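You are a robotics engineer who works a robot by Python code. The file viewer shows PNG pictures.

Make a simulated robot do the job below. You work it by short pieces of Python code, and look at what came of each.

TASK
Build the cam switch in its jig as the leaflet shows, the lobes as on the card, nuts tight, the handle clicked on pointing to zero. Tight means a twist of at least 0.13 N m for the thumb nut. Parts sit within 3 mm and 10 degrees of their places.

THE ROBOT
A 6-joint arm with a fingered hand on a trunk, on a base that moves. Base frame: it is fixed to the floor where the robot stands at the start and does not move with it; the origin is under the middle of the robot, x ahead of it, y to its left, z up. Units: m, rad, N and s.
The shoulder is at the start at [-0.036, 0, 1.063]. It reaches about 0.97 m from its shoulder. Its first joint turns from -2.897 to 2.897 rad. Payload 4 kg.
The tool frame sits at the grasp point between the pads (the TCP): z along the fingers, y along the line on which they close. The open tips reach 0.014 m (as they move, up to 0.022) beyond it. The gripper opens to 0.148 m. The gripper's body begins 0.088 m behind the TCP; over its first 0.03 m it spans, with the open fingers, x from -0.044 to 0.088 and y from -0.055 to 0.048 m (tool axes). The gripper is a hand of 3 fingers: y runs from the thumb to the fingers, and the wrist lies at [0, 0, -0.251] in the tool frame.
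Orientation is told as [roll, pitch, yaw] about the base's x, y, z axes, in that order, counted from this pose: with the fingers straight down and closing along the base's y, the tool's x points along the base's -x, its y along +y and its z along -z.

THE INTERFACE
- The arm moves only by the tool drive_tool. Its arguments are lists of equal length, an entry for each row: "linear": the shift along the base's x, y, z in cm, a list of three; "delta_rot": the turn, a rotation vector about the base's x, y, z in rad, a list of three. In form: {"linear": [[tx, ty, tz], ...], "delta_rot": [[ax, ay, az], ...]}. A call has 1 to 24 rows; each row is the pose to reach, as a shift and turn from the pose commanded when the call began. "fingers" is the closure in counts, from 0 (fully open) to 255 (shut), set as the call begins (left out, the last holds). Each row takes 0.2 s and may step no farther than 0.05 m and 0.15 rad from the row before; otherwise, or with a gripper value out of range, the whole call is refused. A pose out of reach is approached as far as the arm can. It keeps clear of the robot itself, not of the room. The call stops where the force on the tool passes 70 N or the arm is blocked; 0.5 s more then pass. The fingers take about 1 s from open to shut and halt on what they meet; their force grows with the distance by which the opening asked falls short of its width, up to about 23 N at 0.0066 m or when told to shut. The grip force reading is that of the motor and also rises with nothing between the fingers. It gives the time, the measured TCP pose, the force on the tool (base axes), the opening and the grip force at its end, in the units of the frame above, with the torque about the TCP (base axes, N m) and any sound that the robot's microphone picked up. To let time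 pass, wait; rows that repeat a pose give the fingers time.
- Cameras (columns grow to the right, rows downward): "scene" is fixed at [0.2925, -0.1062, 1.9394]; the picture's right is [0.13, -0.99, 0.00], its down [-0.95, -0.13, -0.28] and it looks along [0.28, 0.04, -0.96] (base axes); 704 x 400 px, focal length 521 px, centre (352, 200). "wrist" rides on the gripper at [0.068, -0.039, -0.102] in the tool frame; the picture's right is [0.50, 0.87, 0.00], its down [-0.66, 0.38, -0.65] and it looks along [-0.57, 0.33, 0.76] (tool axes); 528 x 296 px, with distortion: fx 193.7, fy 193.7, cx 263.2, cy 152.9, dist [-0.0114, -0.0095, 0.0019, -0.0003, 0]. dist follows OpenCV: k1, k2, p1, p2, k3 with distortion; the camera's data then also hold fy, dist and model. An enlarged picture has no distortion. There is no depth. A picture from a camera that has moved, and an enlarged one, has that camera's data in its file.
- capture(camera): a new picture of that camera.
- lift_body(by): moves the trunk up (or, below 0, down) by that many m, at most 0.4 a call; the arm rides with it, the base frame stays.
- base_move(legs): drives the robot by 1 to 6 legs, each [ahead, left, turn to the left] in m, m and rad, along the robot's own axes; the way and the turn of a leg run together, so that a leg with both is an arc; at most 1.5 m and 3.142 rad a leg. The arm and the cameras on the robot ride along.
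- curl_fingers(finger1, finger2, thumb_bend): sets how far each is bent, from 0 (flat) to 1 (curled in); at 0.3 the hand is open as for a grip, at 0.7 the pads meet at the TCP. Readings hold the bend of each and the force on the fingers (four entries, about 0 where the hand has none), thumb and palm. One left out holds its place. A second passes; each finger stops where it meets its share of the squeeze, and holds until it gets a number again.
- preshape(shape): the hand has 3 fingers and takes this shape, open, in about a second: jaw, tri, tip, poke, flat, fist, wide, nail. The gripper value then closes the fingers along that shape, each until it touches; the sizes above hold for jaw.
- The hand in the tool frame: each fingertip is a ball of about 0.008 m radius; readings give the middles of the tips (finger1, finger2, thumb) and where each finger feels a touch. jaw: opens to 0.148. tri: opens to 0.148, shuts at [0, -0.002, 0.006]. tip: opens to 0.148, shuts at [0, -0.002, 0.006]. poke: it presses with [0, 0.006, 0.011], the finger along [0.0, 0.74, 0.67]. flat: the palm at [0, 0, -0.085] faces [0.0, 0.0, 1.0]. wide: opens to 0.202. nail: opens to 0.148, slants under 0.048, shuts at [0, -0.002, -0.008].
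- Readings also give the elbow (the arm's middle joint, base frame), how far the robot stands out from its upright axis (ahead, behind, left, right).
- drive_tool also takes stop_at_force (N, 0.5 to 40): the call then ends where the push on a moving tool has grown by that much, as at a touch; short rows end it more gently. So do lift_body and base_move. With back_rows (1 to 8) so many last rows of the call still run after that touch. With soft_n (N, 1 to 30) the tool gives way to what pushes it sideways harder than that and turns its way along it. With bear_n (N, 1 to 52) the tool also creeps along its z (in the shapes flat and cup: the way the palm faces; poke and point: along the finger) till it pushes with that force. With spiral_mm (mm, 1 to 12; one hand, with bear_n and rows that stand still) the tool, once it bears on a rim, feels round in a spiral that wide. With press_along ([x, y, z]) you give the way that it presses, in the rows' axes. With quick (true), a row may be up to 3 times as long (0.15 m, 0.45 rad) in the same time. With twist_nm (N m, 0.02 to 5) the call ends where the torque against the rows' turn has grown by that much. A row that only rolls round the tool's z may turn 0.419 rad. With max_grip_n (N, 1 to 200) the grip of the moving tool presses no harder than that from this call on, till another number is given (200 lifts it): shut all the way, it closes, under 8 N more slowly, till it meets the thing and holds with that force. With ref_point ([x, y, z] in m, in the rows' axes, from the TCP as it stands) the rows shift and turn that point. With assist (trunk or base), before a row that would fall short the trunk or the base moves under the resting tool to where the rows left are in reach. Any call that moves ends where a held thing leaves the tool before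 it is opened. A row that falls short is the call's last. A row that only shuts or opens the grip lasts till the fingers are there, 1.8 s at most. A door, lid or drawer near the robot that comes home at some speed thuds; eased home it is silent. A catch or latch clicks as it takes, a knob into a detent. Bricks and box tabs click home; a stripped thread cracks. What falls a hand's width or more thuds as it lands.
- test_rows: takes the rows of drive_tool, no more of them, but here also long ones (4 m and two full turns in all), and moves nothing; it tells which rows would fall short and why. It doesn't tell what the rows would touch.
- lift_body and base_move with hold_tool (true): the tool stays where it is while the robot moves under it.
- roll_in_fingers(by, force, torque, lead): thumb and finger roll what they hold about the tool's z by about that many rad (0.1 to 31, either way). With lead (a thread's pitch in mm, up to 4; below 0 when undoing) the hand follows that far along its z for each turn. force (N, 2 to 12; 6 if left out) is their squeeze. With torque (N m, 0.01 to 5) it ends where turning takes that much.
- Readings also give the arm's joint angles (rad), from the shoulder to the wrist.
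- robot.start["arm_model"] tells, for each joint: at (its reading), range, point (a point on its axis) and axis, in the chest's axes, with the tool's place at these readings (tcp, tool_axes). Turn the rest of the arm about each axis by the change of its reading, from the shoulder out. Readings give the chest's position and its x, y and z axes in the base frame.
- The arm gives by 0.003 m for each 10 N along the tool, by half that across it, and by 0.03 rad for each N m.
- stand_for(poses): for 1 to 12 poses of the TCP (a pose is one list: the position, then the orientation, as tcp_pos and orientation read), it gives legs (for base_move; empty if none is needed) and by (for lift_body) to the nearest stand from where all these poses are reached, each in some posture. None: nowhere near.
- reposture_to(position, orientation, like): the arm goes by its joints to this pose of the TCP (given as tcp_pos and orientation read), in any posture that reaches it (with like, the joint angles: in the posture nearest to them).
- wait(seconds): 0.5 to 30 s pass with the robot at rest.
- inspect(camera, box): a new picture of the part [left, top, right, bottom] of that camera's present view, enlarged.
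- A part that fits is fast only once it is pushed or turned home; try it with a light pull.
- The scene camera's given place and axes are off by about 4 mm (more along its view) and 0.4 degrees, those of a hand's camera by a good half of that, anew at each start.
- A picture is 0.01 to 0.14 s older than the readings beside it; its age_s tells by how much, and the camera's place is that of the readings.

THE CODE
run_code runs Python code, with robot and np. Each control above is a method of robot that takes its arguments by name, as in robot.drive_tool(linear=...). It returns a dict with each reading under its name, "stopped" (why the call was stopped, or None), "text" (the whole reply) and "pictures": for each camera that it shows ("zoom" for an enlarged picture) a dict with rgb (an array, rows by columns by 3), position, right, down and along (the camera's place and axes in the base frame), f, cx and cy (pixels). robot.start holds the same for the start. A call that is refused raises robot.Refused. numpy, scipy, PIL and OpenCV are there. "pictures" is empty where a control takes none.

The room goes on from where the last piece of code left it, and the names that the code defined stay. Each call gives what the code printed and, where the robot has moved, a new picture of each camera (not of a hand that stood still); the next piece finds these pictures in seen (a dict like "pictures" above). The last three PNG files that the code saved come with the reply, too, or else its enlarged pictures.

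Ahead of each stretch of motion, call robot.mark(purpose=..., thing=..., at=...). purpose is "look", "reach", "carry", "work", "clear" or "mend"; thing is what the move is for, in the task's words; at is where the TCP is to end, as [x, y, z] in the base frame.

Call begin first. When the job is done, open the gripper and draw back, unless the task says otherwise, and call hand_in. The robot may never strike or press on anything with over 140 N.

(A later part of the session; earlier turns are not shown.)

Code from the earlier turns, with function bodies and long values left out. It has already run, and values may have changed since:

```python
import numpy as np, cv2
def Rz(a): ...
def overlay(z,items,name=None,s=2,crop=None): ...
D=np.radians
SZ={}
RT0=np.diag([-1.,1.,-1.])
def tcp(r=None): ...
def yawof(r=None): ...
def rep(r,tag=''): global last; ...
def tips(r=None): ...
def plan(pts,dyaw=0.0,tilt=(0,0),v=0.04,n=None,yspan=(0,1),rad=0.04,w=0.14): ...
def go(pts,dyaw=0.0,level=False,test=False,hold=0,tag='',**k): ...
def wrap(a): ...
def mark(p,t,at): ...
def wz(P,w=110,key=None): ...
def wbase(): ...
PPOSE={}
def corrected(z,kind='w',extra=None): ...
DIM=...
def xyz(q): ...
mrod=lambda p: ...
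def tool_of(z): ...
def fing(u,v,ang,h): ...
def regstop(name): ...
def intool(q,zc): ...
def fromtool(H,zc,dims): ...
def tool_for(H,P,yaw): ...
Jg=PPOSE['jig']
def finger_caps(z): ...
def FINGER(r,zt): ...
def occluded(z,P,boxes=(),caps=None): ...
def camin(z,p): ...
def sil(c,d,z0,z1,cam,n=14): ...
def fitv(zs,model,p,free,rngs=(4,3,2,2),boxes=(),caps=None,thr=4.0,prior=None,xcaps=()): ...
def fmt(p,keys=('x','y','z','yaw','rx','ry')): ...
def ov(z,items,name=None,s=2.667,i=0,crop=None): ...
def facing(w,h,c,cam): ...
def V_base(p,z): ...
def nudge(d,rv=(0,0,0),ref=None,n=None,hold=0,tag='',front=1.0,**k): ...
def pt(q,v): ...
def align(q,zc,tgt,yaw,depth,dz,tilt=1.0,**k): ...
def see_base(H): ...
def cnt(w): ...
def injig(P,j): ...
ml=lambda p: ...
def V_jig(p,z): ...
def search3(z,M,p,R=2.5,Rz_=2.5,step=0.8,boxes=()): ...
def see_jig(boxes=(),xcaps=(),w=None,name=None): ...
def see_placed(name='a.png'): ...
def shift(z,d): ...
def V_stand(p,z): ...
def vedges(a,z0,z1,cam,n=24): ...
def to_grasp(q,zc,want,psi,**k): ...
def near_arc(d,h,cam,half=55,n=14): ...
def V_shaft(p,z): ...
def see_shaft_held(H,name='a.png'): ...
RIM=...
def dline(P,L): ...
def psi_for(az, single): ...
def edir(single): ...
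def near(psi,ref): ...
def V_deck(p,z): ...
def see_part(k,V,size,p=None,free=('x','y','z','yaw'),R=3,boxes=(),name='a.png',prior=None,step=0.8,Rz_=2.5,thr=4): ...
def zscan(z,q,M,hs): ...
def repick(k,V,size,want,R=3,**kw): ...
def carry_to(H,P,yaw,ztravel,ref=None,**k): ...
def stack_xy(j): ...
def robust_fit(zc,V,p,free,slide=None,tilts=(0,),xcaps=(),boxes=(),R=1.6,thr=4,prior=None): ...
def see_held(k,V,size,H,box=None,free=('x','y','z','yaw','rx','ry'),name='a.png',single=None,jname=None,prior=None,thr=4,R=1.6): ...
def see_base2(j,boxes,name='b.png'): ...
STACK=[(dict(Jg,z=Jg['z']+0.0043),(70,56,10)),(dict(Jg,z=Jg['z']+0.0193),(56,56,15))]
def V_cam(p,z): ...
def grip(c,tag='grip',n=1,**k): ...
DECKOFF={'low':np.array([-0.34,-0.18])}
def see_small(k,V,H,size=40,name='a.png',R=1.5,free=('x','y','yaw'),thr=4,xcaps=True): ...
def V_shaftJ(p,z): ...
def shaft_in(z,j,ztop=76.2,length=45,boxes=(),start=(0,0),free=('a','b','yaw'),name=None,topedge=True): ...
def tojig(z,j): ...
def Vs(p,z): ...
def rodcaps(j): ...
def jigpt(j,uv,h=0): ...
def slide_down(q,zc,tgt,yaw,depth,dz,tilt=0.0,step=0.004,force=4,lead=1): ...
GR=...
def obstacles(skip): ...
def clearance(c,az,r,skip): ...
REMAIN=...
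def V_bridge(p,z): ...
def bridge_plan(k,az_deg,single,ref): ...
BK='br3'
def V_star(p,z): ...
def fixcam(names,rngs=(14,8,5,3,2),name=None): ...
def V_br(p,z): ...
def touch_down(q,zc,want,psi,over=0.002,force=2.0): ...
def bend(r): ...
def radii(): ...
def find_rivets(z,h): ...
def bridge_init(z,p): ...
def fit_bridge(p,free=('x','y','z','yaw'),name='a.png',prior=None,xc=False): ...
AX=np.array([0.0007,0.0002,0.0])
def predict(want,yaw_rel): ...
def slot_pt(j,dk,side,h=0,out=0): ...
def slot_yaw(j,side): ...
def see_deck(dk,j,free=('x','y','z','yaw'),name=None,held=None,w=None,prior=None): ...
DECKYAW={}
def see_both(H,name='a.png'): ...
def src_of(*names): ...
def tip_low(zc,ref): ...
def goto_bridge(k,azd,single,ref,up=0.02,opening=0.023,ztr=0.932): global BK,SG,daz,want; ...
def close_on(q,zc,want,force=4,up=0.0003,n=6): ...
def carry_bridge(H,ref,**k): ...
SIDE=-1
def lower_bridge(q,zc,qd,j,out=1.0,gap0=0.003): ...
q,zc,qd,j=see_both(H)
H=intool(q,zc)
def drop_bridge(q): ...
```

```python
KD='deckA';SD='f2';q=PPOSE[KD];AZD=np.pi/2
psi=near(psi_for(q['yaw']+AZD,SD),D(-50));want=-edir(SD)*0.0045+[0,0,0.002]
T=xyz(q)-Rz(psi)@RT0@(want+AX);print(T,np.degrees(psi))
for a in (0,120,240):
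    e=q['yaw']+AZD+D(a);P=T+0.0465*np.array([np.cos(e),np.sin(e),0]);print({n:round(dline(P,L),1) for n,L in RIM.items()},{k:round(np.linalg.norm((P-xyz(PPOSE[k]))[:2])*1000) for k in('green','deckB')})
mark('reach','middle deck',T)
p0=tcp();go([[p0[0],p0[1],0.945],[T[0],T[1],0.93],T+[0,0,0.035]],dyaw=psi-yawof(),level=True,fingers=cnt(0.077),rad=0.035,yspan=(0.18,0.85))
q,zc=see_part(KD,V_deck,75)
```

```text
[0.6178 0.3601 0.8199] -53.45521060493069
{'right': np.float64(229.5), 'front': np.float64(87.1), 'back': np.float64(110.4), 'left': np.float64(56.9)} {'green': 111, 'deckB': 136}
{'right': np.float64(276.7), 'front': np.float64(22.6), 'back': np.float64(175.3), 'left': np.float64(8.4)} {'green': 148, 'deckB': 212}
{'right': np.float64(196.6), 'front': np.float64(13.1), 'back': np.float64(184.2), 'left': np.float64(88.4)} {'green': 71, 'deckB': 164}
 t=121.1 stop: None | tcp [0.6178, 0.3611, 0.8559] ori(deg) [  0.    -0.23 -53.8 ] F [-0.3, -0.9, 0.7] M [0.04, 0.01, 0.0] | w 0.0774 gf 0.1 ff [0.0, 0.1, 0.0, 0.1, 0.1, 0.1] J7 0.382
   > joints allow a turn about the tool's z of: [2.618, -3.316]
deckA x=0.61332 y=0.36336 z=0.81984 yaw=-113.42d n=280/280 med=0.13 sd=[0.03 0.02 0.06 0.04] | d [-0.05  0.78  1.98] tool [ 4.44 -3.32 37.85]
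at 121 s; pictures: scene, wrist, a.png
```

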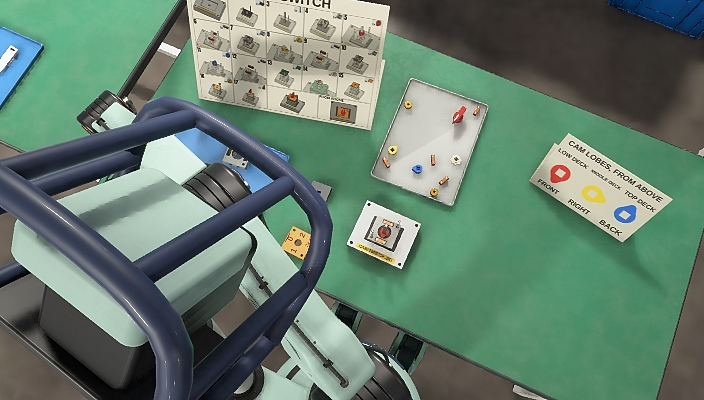

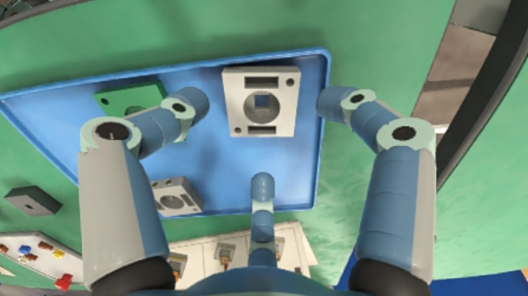

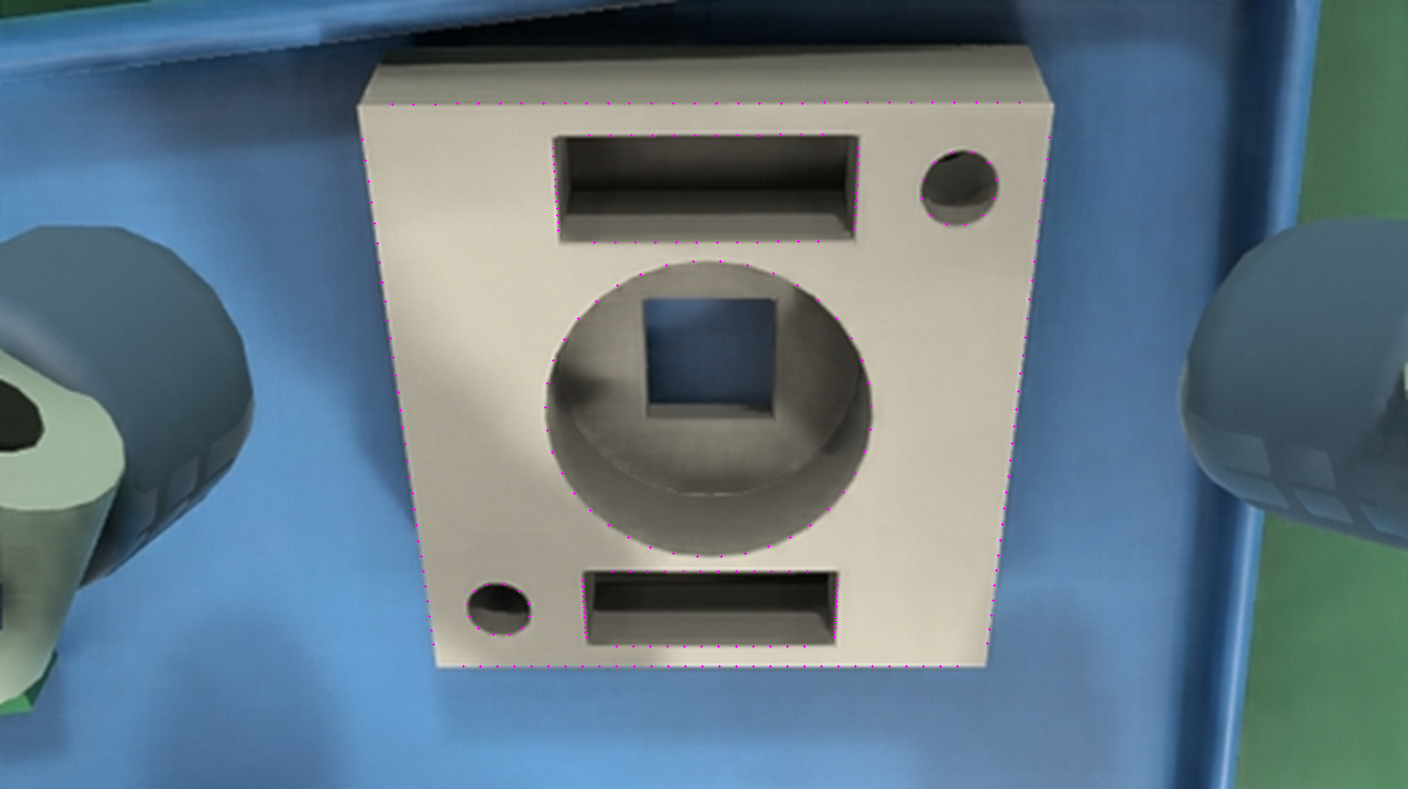

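```python
to_grasp(q,zc,want,near(psi_for(q['yaw']+AZD,SD),D(-50)),n=5,front=0.4,fingers=cnt(0.0725))
q,zc=repick(KD,V_deck,75,want);print(tips(),(want+AX)*1000)
```

```text
nudge mm [ -0.84  -0.91 -35.86] deg [0.   0.   0.37]
 t=122.5 stop: None | tcp [0.6174, 0.3594, 0.82] ori(deg) [  0.06  -0.06 -53.34] F [-0.2, 0.9, 0.1] M [-0.04, 0.01, 0.0] | w 0.0727 gf 0.1 ff [0.0, 0.0, 0.1, 0.0, 0.0, 0.1] J7 0.379
   > joints allow a turn about the tool's z of: [2.618, -3.316]
deckA x=0.61269 y=0.36206 z=0.81869 yaw=-113.39d n=280/280 med=0.14 sd=[0.03 0.02 0.05 0.04] | d [-0.23  0.49  1.05] tool [ 5.12 -1.94  0.95]
[[ 38.2  22.6   6.2]
 [-38.5  21.5   5.5]
 [  0.4 -44.2   5.6]] [ 4.5971 -2.05    2.    ]
at 122 s; pictures: scene, wrist, a.png
```

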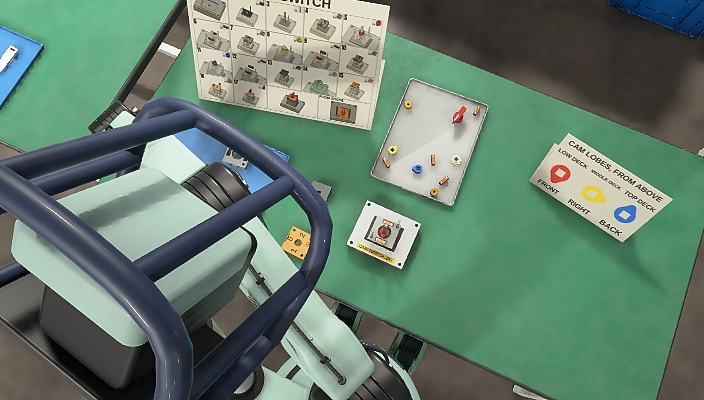

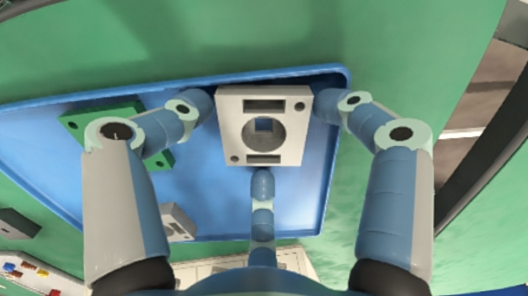

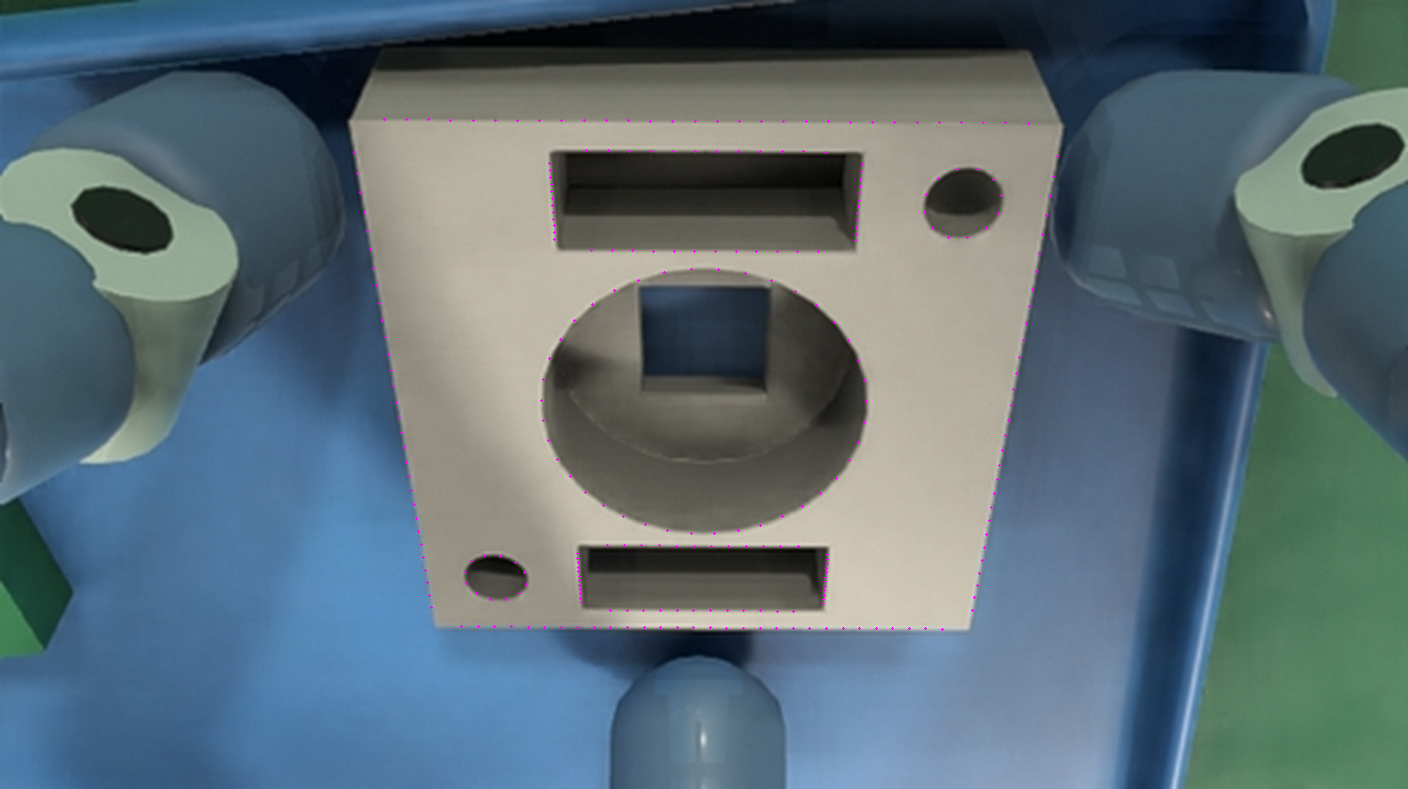

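```python
H=intool(q,zc)
grip(255,n=5,max_grip_n=10);print(tips(),radii())
q,zc=see_part(KD,V_deck,75,p=fromtool(H,corrected(wbase()),DIM[KD]),free=('x','y','z','yaw','rx','ry'))
```

```text
grip t=124.2 stop: None | tcp [0.6177, 0.3604, 0.8196] ori(deg) [  0.17  -0.06 -53.34] F [-0.4, 0.8, 0.4] M [0.0, 0.04, 0.03] | w 0.0579 gf 10.3 ff [7.3, 6.2, 0.0, 0.1, 7.3, 0.0] J7 0.379
   > mean force: [0.08, 0.12, 0.17]
   > touch: [[0.0297, 0.0148, 0.0047], [-0.0189, 0.011, 0.0051], [0.0034, -0.0344, 0.0051]]
   > joints allow a turn about the tool's z of: [2.618, -3.316]
[[ 32.3  19.4   4.6]
 [-23.9  13.5   4.6]
 [  0.  -38.5   5. ]] [37.7 27.4 38.5]
deckA x=0.61115 y=0.36191 z=0.82032 yaw=-114.38d rx=0.09d ry=-0.30d n=260/261 med=0.14 sd=[0.04 0.02 0.06 0.04 0.1  0.09] | d [-1.89 -0.31  1.  ] tool [ 6.   -3.63 -0.06]
at 124 s; pictures: scene, wrist, a.png
```

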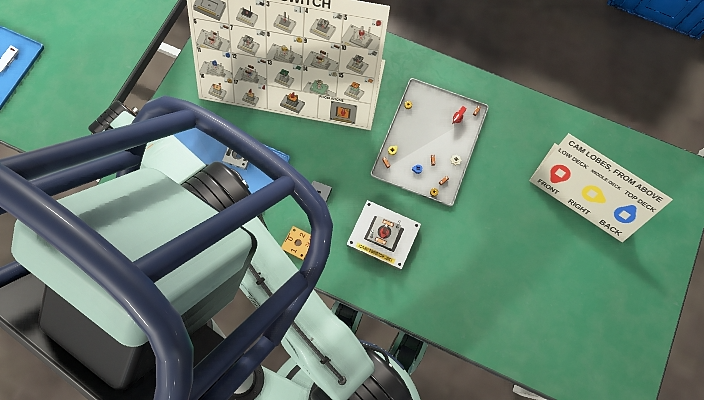

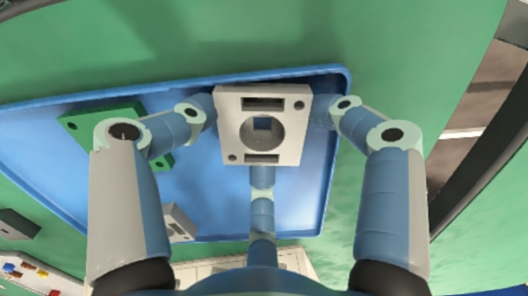

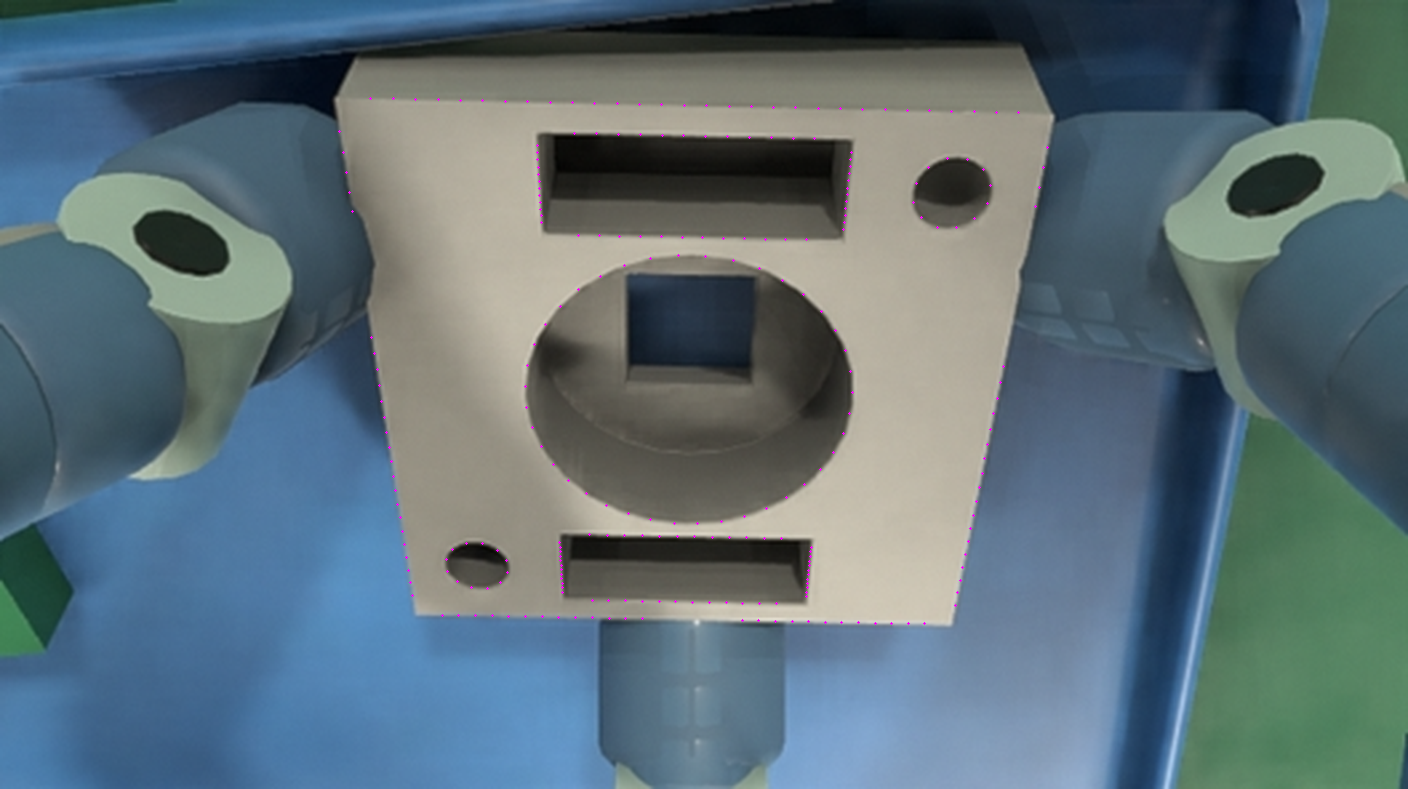

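```python
BASEOFF=np.array([-0.4,0.1])
H=intool(q,zc);c=stack_xy(Jg);e=np.array([np.cos(Jg['yaw']+AZD),np.sin(Jg['yaw']+AZD),0])
mark('carry','middle deck',[c[0],c[1],Jg['z']+0.0344])
p0=tcp();Tq,psi=tool_for(H,[c[0]+e[0]*0.002,c[1]+e[1]*0.002,0.927],Jg['yaw']);psi=near(psi,yawof())
go([[p0[0]+0.004,p0[1]-0.002,0.94],[Tq[0],Tq[1],0.94],Tq],dyaw=psi-yawof(),level=True,rad=0.05,yspan=(0.12,0.88))
q,j,zc=see_held(KD,V_deck,80,H,(56,56,15),single=SD);print(tips())
pb=see_base2(j,STACK[1:]+[(q,(56,56,15))])
```

```text
t=128.5 stop: None | tcp [0.5515, -0.1493, 0.9277] ori(deg) [ -0.06  -0.17 -46.01] F [0.0, 1.6, 0.0] M [-0.03, -0.02, -0.04] | w 0.0579 gf 10.1 ff [9.7, 4.3, 0.0, 0.0, 10.2, 0.0] J7 -0.726
   > touch: [[0.0299, 0.0136, 0.006], [-0.018, 0.0106, 0.0047], [0.0033, -0.0352, 0.006]]
   > joints allow a turn about the tool's z of: [3.665, -2.269]
jig x=0.54363 y=-0.14565 z=0.82625 yaw=-106.85d n=191/191 med=0.12 sd=[0.02 0.03 0.08 0.03]
deckA x=0.54533 y=-0.14703 z=0.92797 yaw=-106.41d rx=-0.14d ry=-0.95d n=261/262 med=0.15 sd=[0.05 0.02 0.07 0.05 0.12 0.09] tool [ 6.69 -4.33 -0.18]
  in jig [  0.83   2.02 101.71] yaw 0.44
[[ 32.6  19.3   5.3]
 [-22.3  13.    5.3]
 [  0.3 -38.8   6.3]]
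base x=0.54365 y=-0.14511 z=0.83055 yaw=-106.21d rx=0.02d ry=1.44d n=86/108 med=0.29 sd=[0.09 0.05 0.13 0.06 0.74] in jig [-0.52 -0.14  4.3 ] yaw 0.6375830733100384
at 128 s; pictures: scene, wrist, a.png, b.png
```

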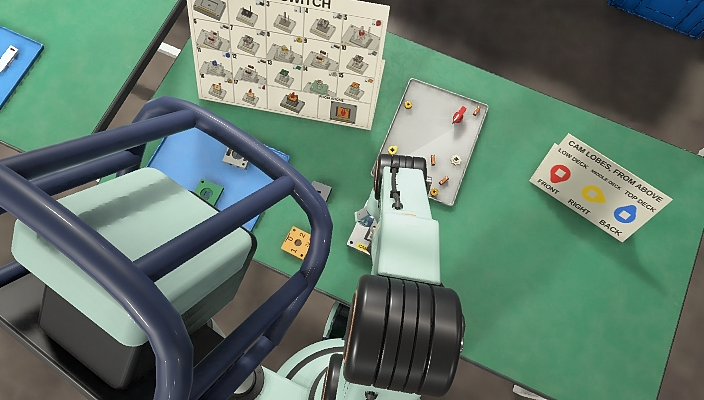

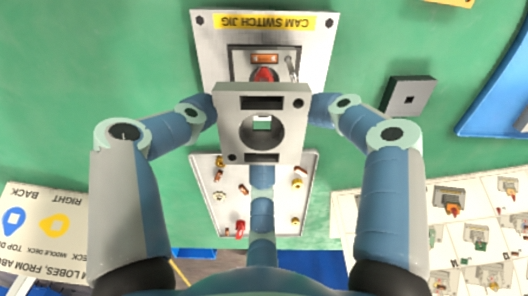

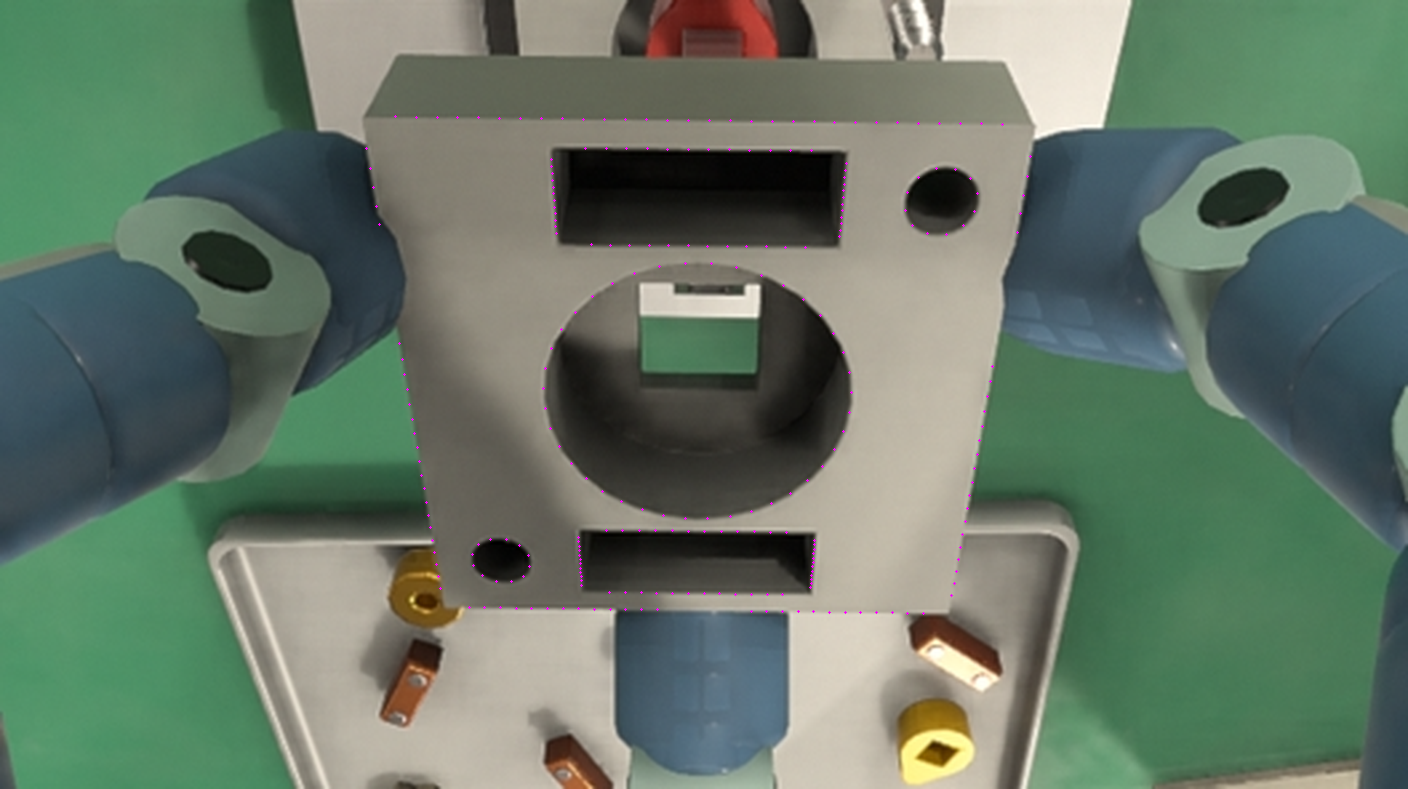

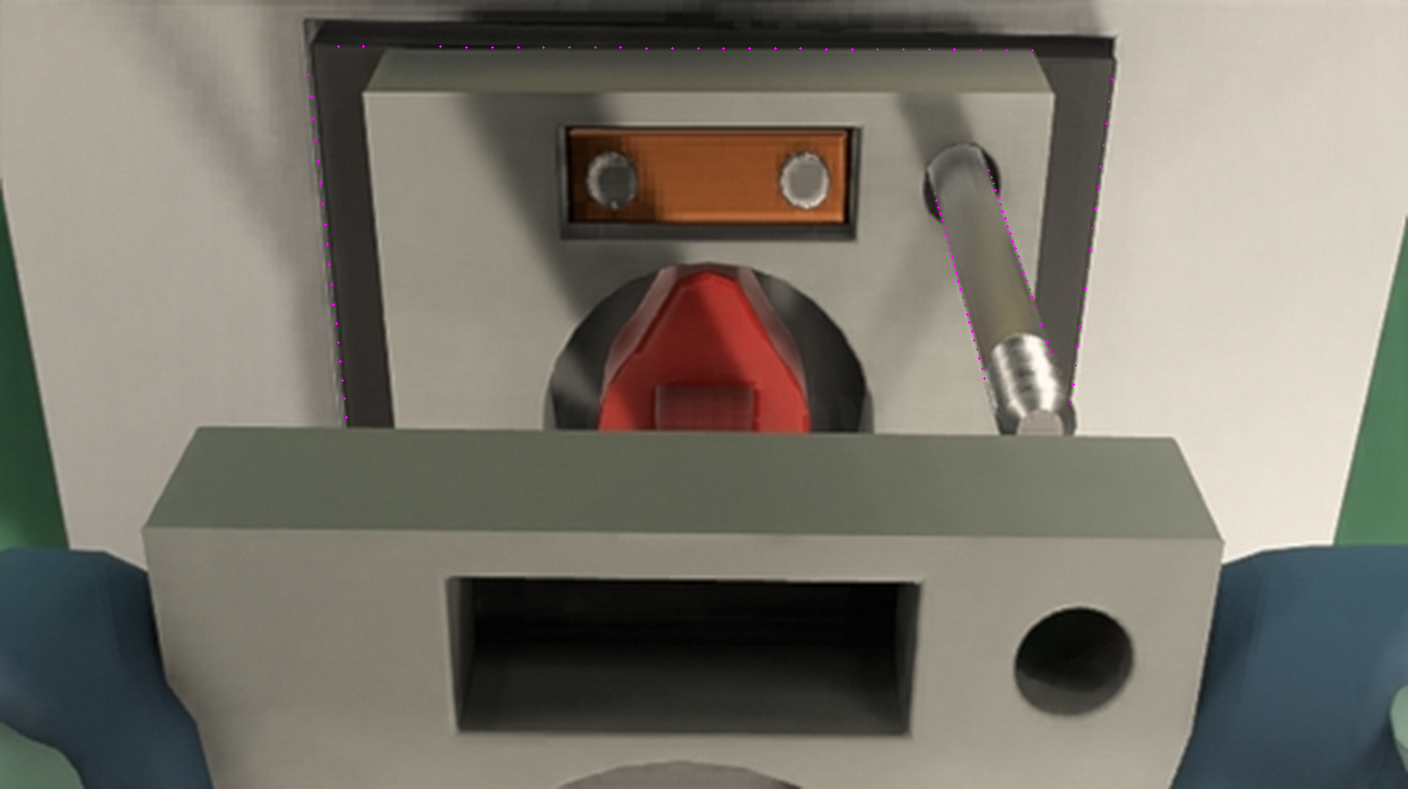

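```python
BASEOFF=np.array([-0.5,0.0]);BASEYAW=D(0.6)
H=intool(q,zc)
align(q,zc,stack_xy(j),j['yaw']+BASEYAW,15,-0.0125,n=4,front=0.3)
q,j,zc=see_held(KD,V_deck,80,H,(56,56,15),single=SD);print(tips());print('bottom',injig(pt(q,(0,0,-15)),j))
```

```text
nudge mm [ -1.55   1.88 -12.63] deg [0.14 0.95 0.16]
 t=129.7 stop: None | tcp [0.5508, -0.1466, 0.9157] ori(deg) [ -0.57   0.63 -45.72] F [0.6, -0.2, -0.1] M [0.0, -0.01, 0.02] | w 0.0579 gf 10.3 ff [9.8, 4.1, 0.0, 0.0, 10.1, 0.0] J7 -0.735
   > touch: [[0.0299, 0.0141, 0.0067], [-0.0178, 0.0096, 0.0047], [0.0024, -0.0347, 0.0067]]
   > joints allow a turn about the tool's z of: [3.665, -2.269]
jig x=0.54200 y=-0.14593 z=0.82559 yaw=-106.74d n=190/191 med=0.15 sd=[0.03 0.03 0.08 0.04]
deckA x=0.54233 y=-0.14617 z=0.91470 yaw=-105.93d rx=-0.02d ry=-0.11d n=259/261 med=0.15 sd=[0.05 0.02 0.07 0.04 0.12 0.1 ] tool [ 6.68 -4.29 -0.14]
  in jig [ 0.13  0.39 89.11] yaw 0.81
[[ 32.6  19.3   5.3]
 [-22.3  13.    5.3]
 [  0.3 -38.8   6.3]]
bottom [ 0.13  0.42 74.11]
at 130 s; pictures: scene, wrist, a.png
```

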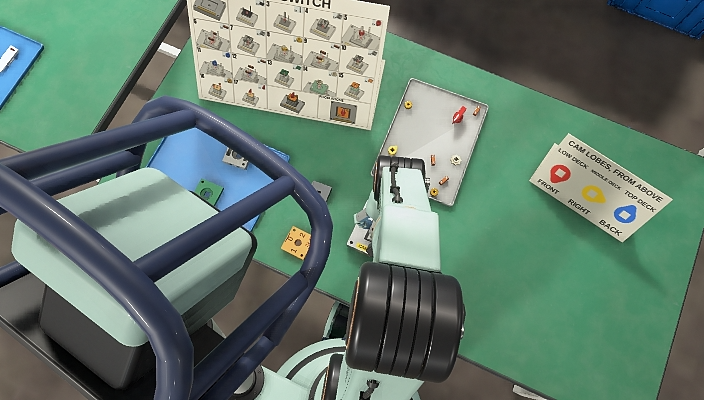

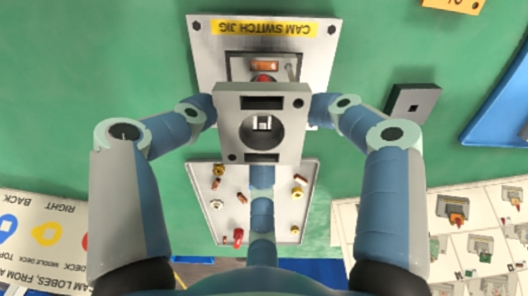

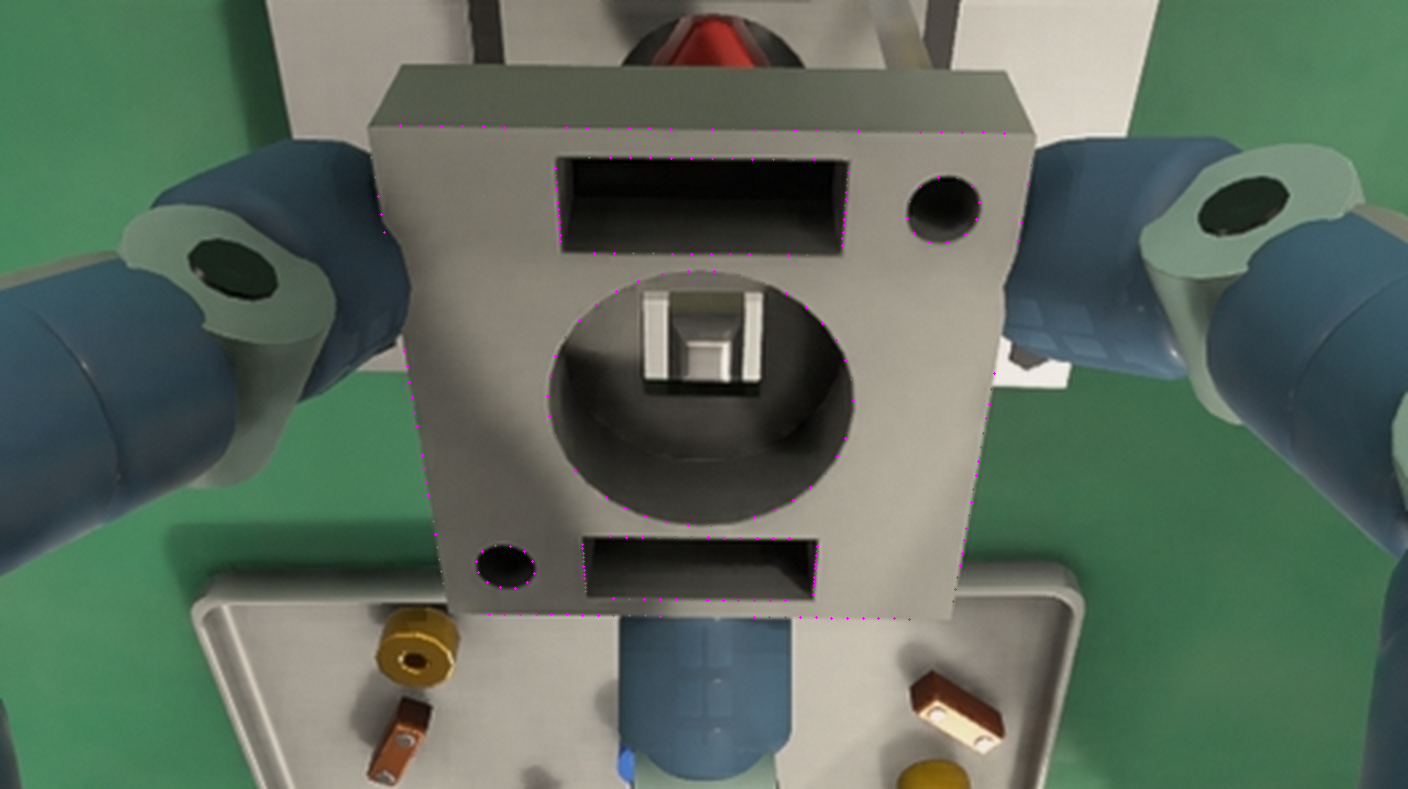

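```python
H=intool(q,zc)
slide_down(q,zc,stack_xy(j),j['yaw']+BASEYAW,15,-0.057,step=0.004,force=4,lead=1)
q,j,zc=see_held(KD,V_deck,90,H,(56,56,15),single=SD);print(tips());print('bottom',injig(pt(q,(0,0,-15)),j))
```

```text
side mm [-0.23  0.7   0.  ] deg [ 0.    0.   -0.21]
 t=133.6 stop: stopped in row 16: the force on the tool changed by as much as was asked; the commanded pose now lies on the row's line, as far along as the tool got | tcp [0.5504, -0.1469, 0.8593] ori(deg) [ -0.69   0.63 -45.72] F [-0.2, -0.3, 2.1] M [-0.02, 0.01, -0.02] | w 0.0578 gf 10.1 ff [10.0, 3.1, 0.0, 0.1, 10.3, 0.0] J7 -0.705
   > touch: [[0.0302, 0.0138, 0.0057], [-0.0191, 0.01, 0.0058], [0.0024, -0.0341, 0.0061]]
   > joints allow a turn about the tool's z of: [3.665, -2.269]
   > stopped in row 16: the force on the tool changed by as much as was asked; the commanded pose now lies on the row's line, as far along as the tool got
jig x=0.54302 y=-0.14652 z=0.82592 yaw=-106.74d n=199/199 med=0.19 sd=[0.03 0.03 0.06 0.03]
deckA x=0.54290 y=-0.14578 z=0.86012 yaw=-106.10d rx=0.01d ry=-0.02d n=179/185 med=0.16 sd=[0.07 0.03 0.1  0.07 0.19 0.13] tool [ 6.56 -4.4  -0.3 ]
  in jig [-0.67 -0.32 34.21] yaw 0.64
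[[ 32.6  19.3   5.3]
 [-23.8  13.2   4.8]
 [  0.3 -38.8   6.3]]
bottom [-0.67 -0.32 19.21]
at 134 s; pictures: scene, wrist, a.png
```

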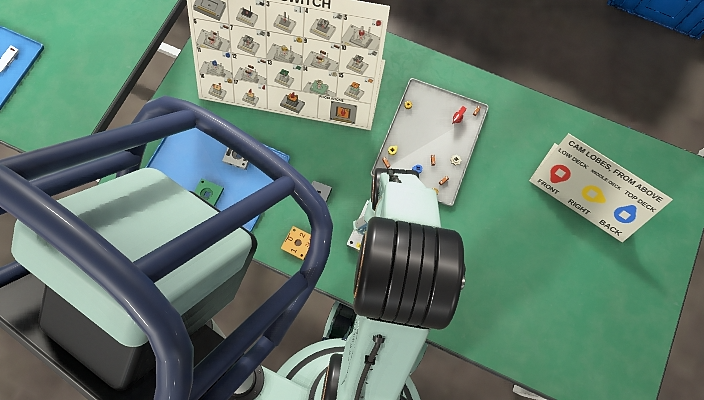

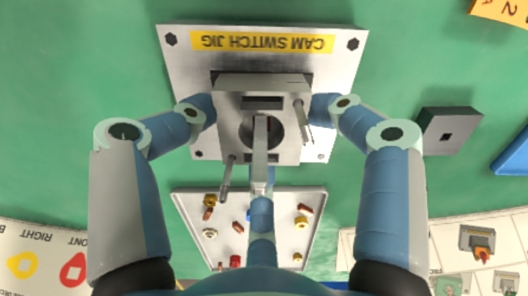

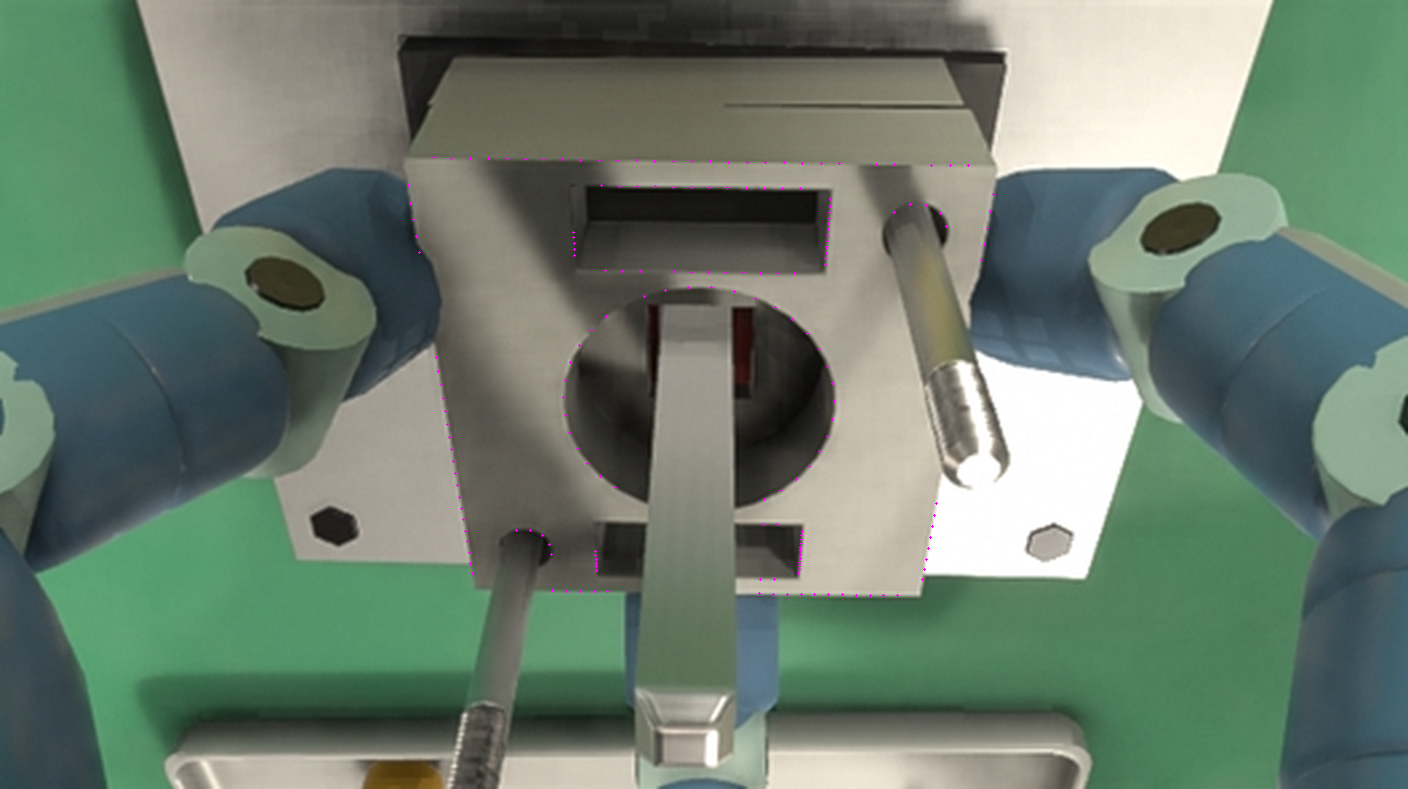

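```python
DECKOFF['mid']=injig(xyz(q),j)[:2];DECKYAW['mid']=q['yaw']-j['yaw']
STACK.append((dict(Jg,z=Jg['z']+0.0343),(56,56,15)))
Y=PPOSE['yellow'];print(REMAIN,{k:round(dline(xyz(Y)[:2],L),1) for k,L in GR.items()})
for k,L in GR.items(): print(k,L)
def boxdist(P,p,w,h):
    l=Rz(p['yaw'])[:2,:2].T@(P[:2]-xyz(p)[:2])*1000;d=np.abs(l)-[w/2,h/2];return np.linalg.norm(np.maximum(d,0))+min(d.max(),0)
for a in range(0,360,10):
    e=np.array([np.cos(D(a)),np.sin(D(a))]);P=xyz(Y)[:2]+e*0.0195
    print(a,round(wrap(D(a)-Y['yaw'])*57.3),'br1 %.1f'%(boxdist(P,PPOSE['br1'],24,8)-8),'rim %.1f'%(dline(P,GR['left'])-10))
z=corrected(wz(xyz(Y),70));overlay(z,[],'a.png',s=2.667)
overlay(corrected(SZ['yellow'],'s'),[],'b.png',s=2)
```

```text
['br1', 'br4', 'br5', 'br6', 'yellow', 'blue', 'star', 'nut1', 'nut2'] {'left': np.float64(24.6), 'back': np.float64(193.3), 'right': np.float64(173.3), 'front': np.float64(76.7)}
left [array([ 0.9329, -0.1645,  0.81  ]), array([ 0.6854, -0.1025,  0.81  ])]
back [array([ 0.9377, -0.1739,  0.81  ]), array([ 0.8921, -0.3526,  0.81  ])]
right [array([ 0.8835, -0.3555,  0.81  ]), array([ 0.6384, -0.2951,  0.81  ])]
front [array([ 0.6757, -0.1068,  0.81  ]), array([ 0.635 , -0.2855,  0.81  ])]
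0 42 br1 32.8 rim 9.9
10 52 br1 31.4 rim 6.7
20 62 br1 29.8 rim 3.7
30 72 br1 27.9 rim 1.1
40 82 br1 25.7 rim -1.1
50 92 br1 23.3 rim -2.9
60 102 br1 20.7 rim -4.1
70 112 br1 17.8 rim -4.8
80 122 br1 14.7 rim -4.8
90 132 br1 11.5 rim -4.3
100 142 br1 8.2 rim -3.2
110 152 br1 4.8 rim -1.5
120 162 br1 1.4 rim 0.6
130 172 br1 -1.7 rim 3.2
140 -178 br1 -3.9 rim 6.1
150 -168 br1 -3.4 rim 9.3
160 -158 br1 -1.7 rim 12.6
170 -148 br1 0.4 rim 16.0
180 -138 br1 3.0 rim 19.4
190 -128 br1 5.9 rim 22.6
200 -118 br1 9.1 rim 25.6
210 -108 br1 12.4 rim 28.2
220 -98 br1 15.8 rim 30.4
230 -88 br1 19.2 rim 32.2
240 -78 br1 22.4 rim 33.4
250 -68 br1 25.4 rim 34.0
260 -58 br1 28.0 rim 34.1
270 -48 br1 30.2 rim 33.6
280 -38 br1 31.9 rim 32.4
290 -28 br1 33.2 rim 30.8
300 -18 br1 34.1 rim 28.7
310 -8 br1 34.7 rim 26.1
320 2 br1 34.9 rim 23.2
330 12 br1 34.9 rim 20.0
340 22 br1 34.5 rim 16.7
350 32 br1 33.8 rim 13.3
at 134 s; pictures: a.png, b.png
```

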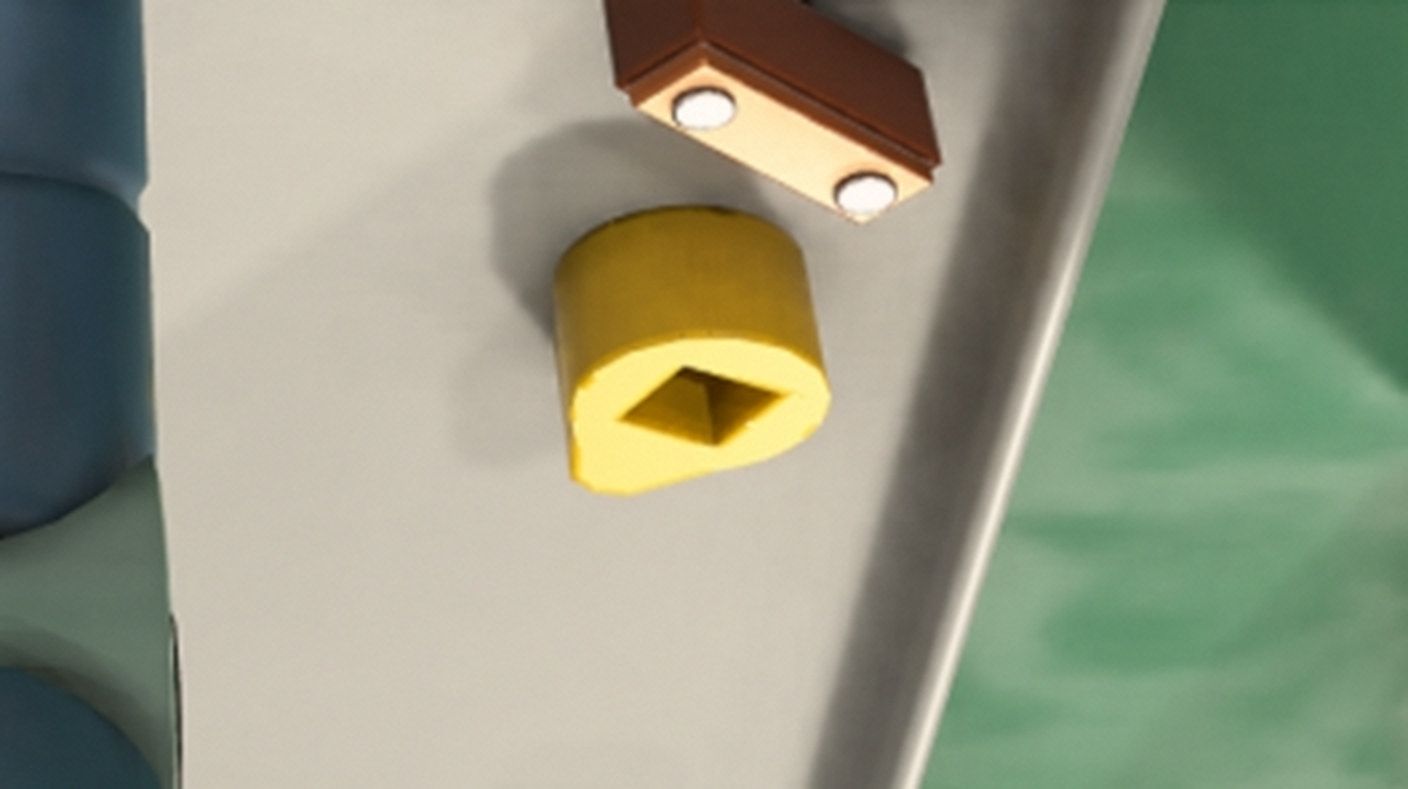

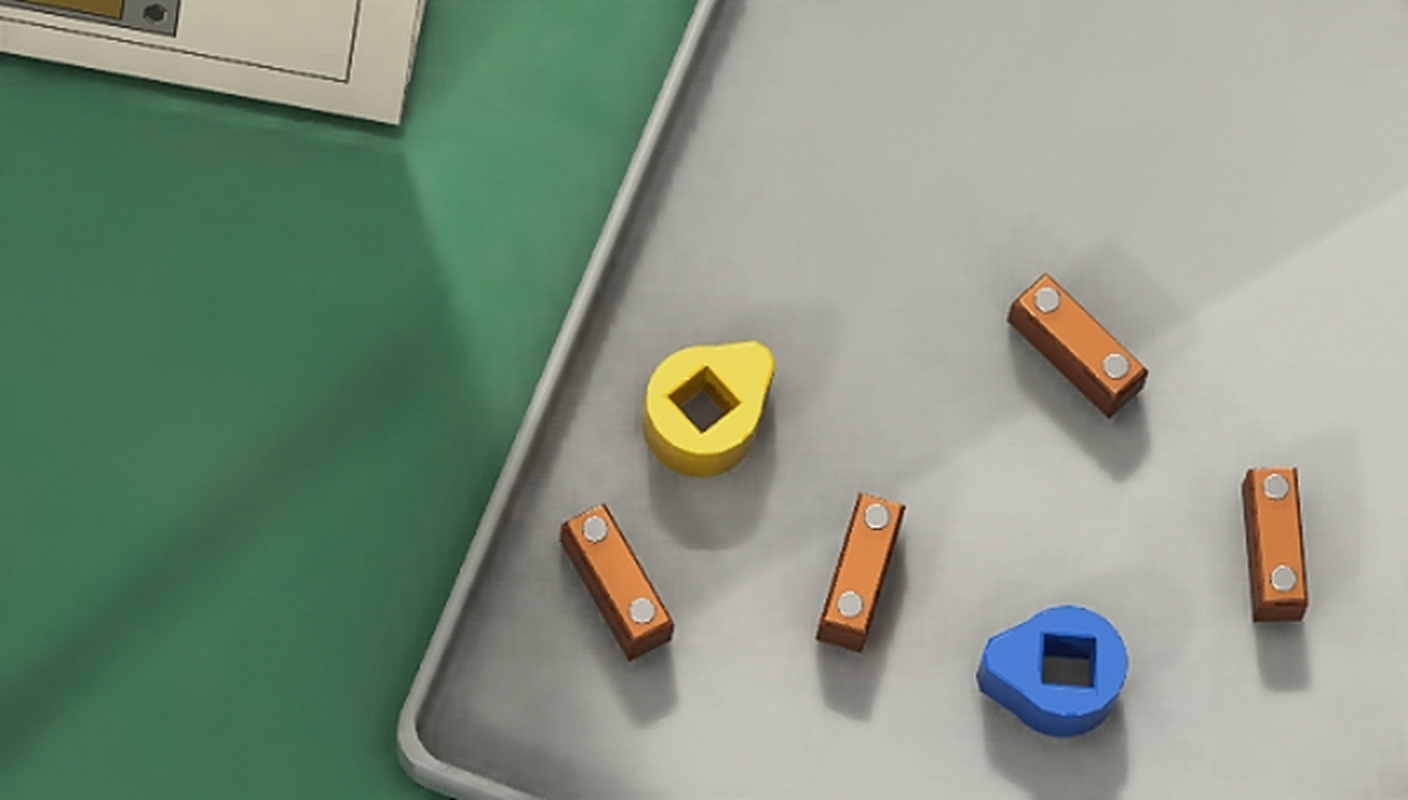

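```python
def release_rise(opening,z1,still=2,d=(0,0)):
    p0=tcp();lin,rot=plan([[d[0],d[1],z1-p0[2]]],v=0.03)
    lin=[[0,0,0]]*still+lin;rot=[[0,0,0]]*still+rot
    return rep(robot.drive_tool(linear=lin,delta_rot=rot,fingers=cnt(opening)),'release')
mark('clear','middle deck',[tcp()[0],tcp()[1],0.925])
release_rise(0.072,0.925)
j,zJ=see_jig(STACK,rodcaps(Jg));qd,zd=see_deck('mid',j,name='b.png');DECKOFF['mid']=injig(xyz(qd),j)[:2];DECKYAW['mid']=qd['yaw']-j['yaw']
psi=near(psi_for(Y['yaw']+D(73),'f2'),0);T=xyz(Y)+[0,0,0.0105]-Rz(psi)@RT0@AX;print(T,np.degrees(psi))
mark('reach','yellow cam',T)
p0=tcp();go([[p0[0]+0.05,p0[1],0.938],[T[0]-0.01,T[1],0.89],T+[0,0,0.015]],dyaw=psi-yawof(),level=True,fingers=cnt(0.0195),rad=0.06,yspan=(0.05,0.85),v=0.035)
q,zc=see_part('yellow',V_cam,35,step=0.5,R=3)
```

```text
release t=135.8 stop: None | tcp [0.5488, -0.1469, 0.9277] ori(deg) [ -0.57   0.52 -45.72] F [-0.2, -0.2, 0.4] M [0.01, -0.01, 0.03] | w 0.0718 gf 0.0 ff [0.1, 0.1, 0.0, 0.0, 0.1, 0.0] J7 -0.737
   > joints allow a turn about the tool's z of: [3.665, -2.269]
jig x=0.54408 y=-0.14579 z=0.82579 yaw=-106.76d n=215/215 med=0.13 sd=[0.02 0.03 0.07 0.03]
deck x=0.54347 y=-0.14517 z=0.86016 yaw=-106.24d n=214/216 med=0.17 sd=[0.04 0.02 0.09 0.05] in jig [-0.42 -0.76 34.38] 0.52
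[ 0.7468 -0.1433  0.8238] 0.8293397750447974
 t=138.2 stop: None | tcp [0.7472, -0.144, 0.8342] ori(deg) [0.06 0.46 0.69] F [0.1, 0.0, 0.1] M [0.0, 0.02, -0.01] | w 0.0183 gf 0.1 ff [0.0, 0.0, 0.0, 0.0, 0.0, 0.1] J7 -1.543
   > joints allow a turn about the tool's z of: [4.538, -1.396]
yellow x=0.74535 y=-0.14219 z=0.81251 yaw=-43.30d n=53/62 med=0.20 sd=[0.14 0.1  0.28 0.39] | d [-0.73  0.93 -0.79] tool [ 1.83  1.64 22.18]
at 138 s; pictures: scene, wrist, b.png, a.png
```

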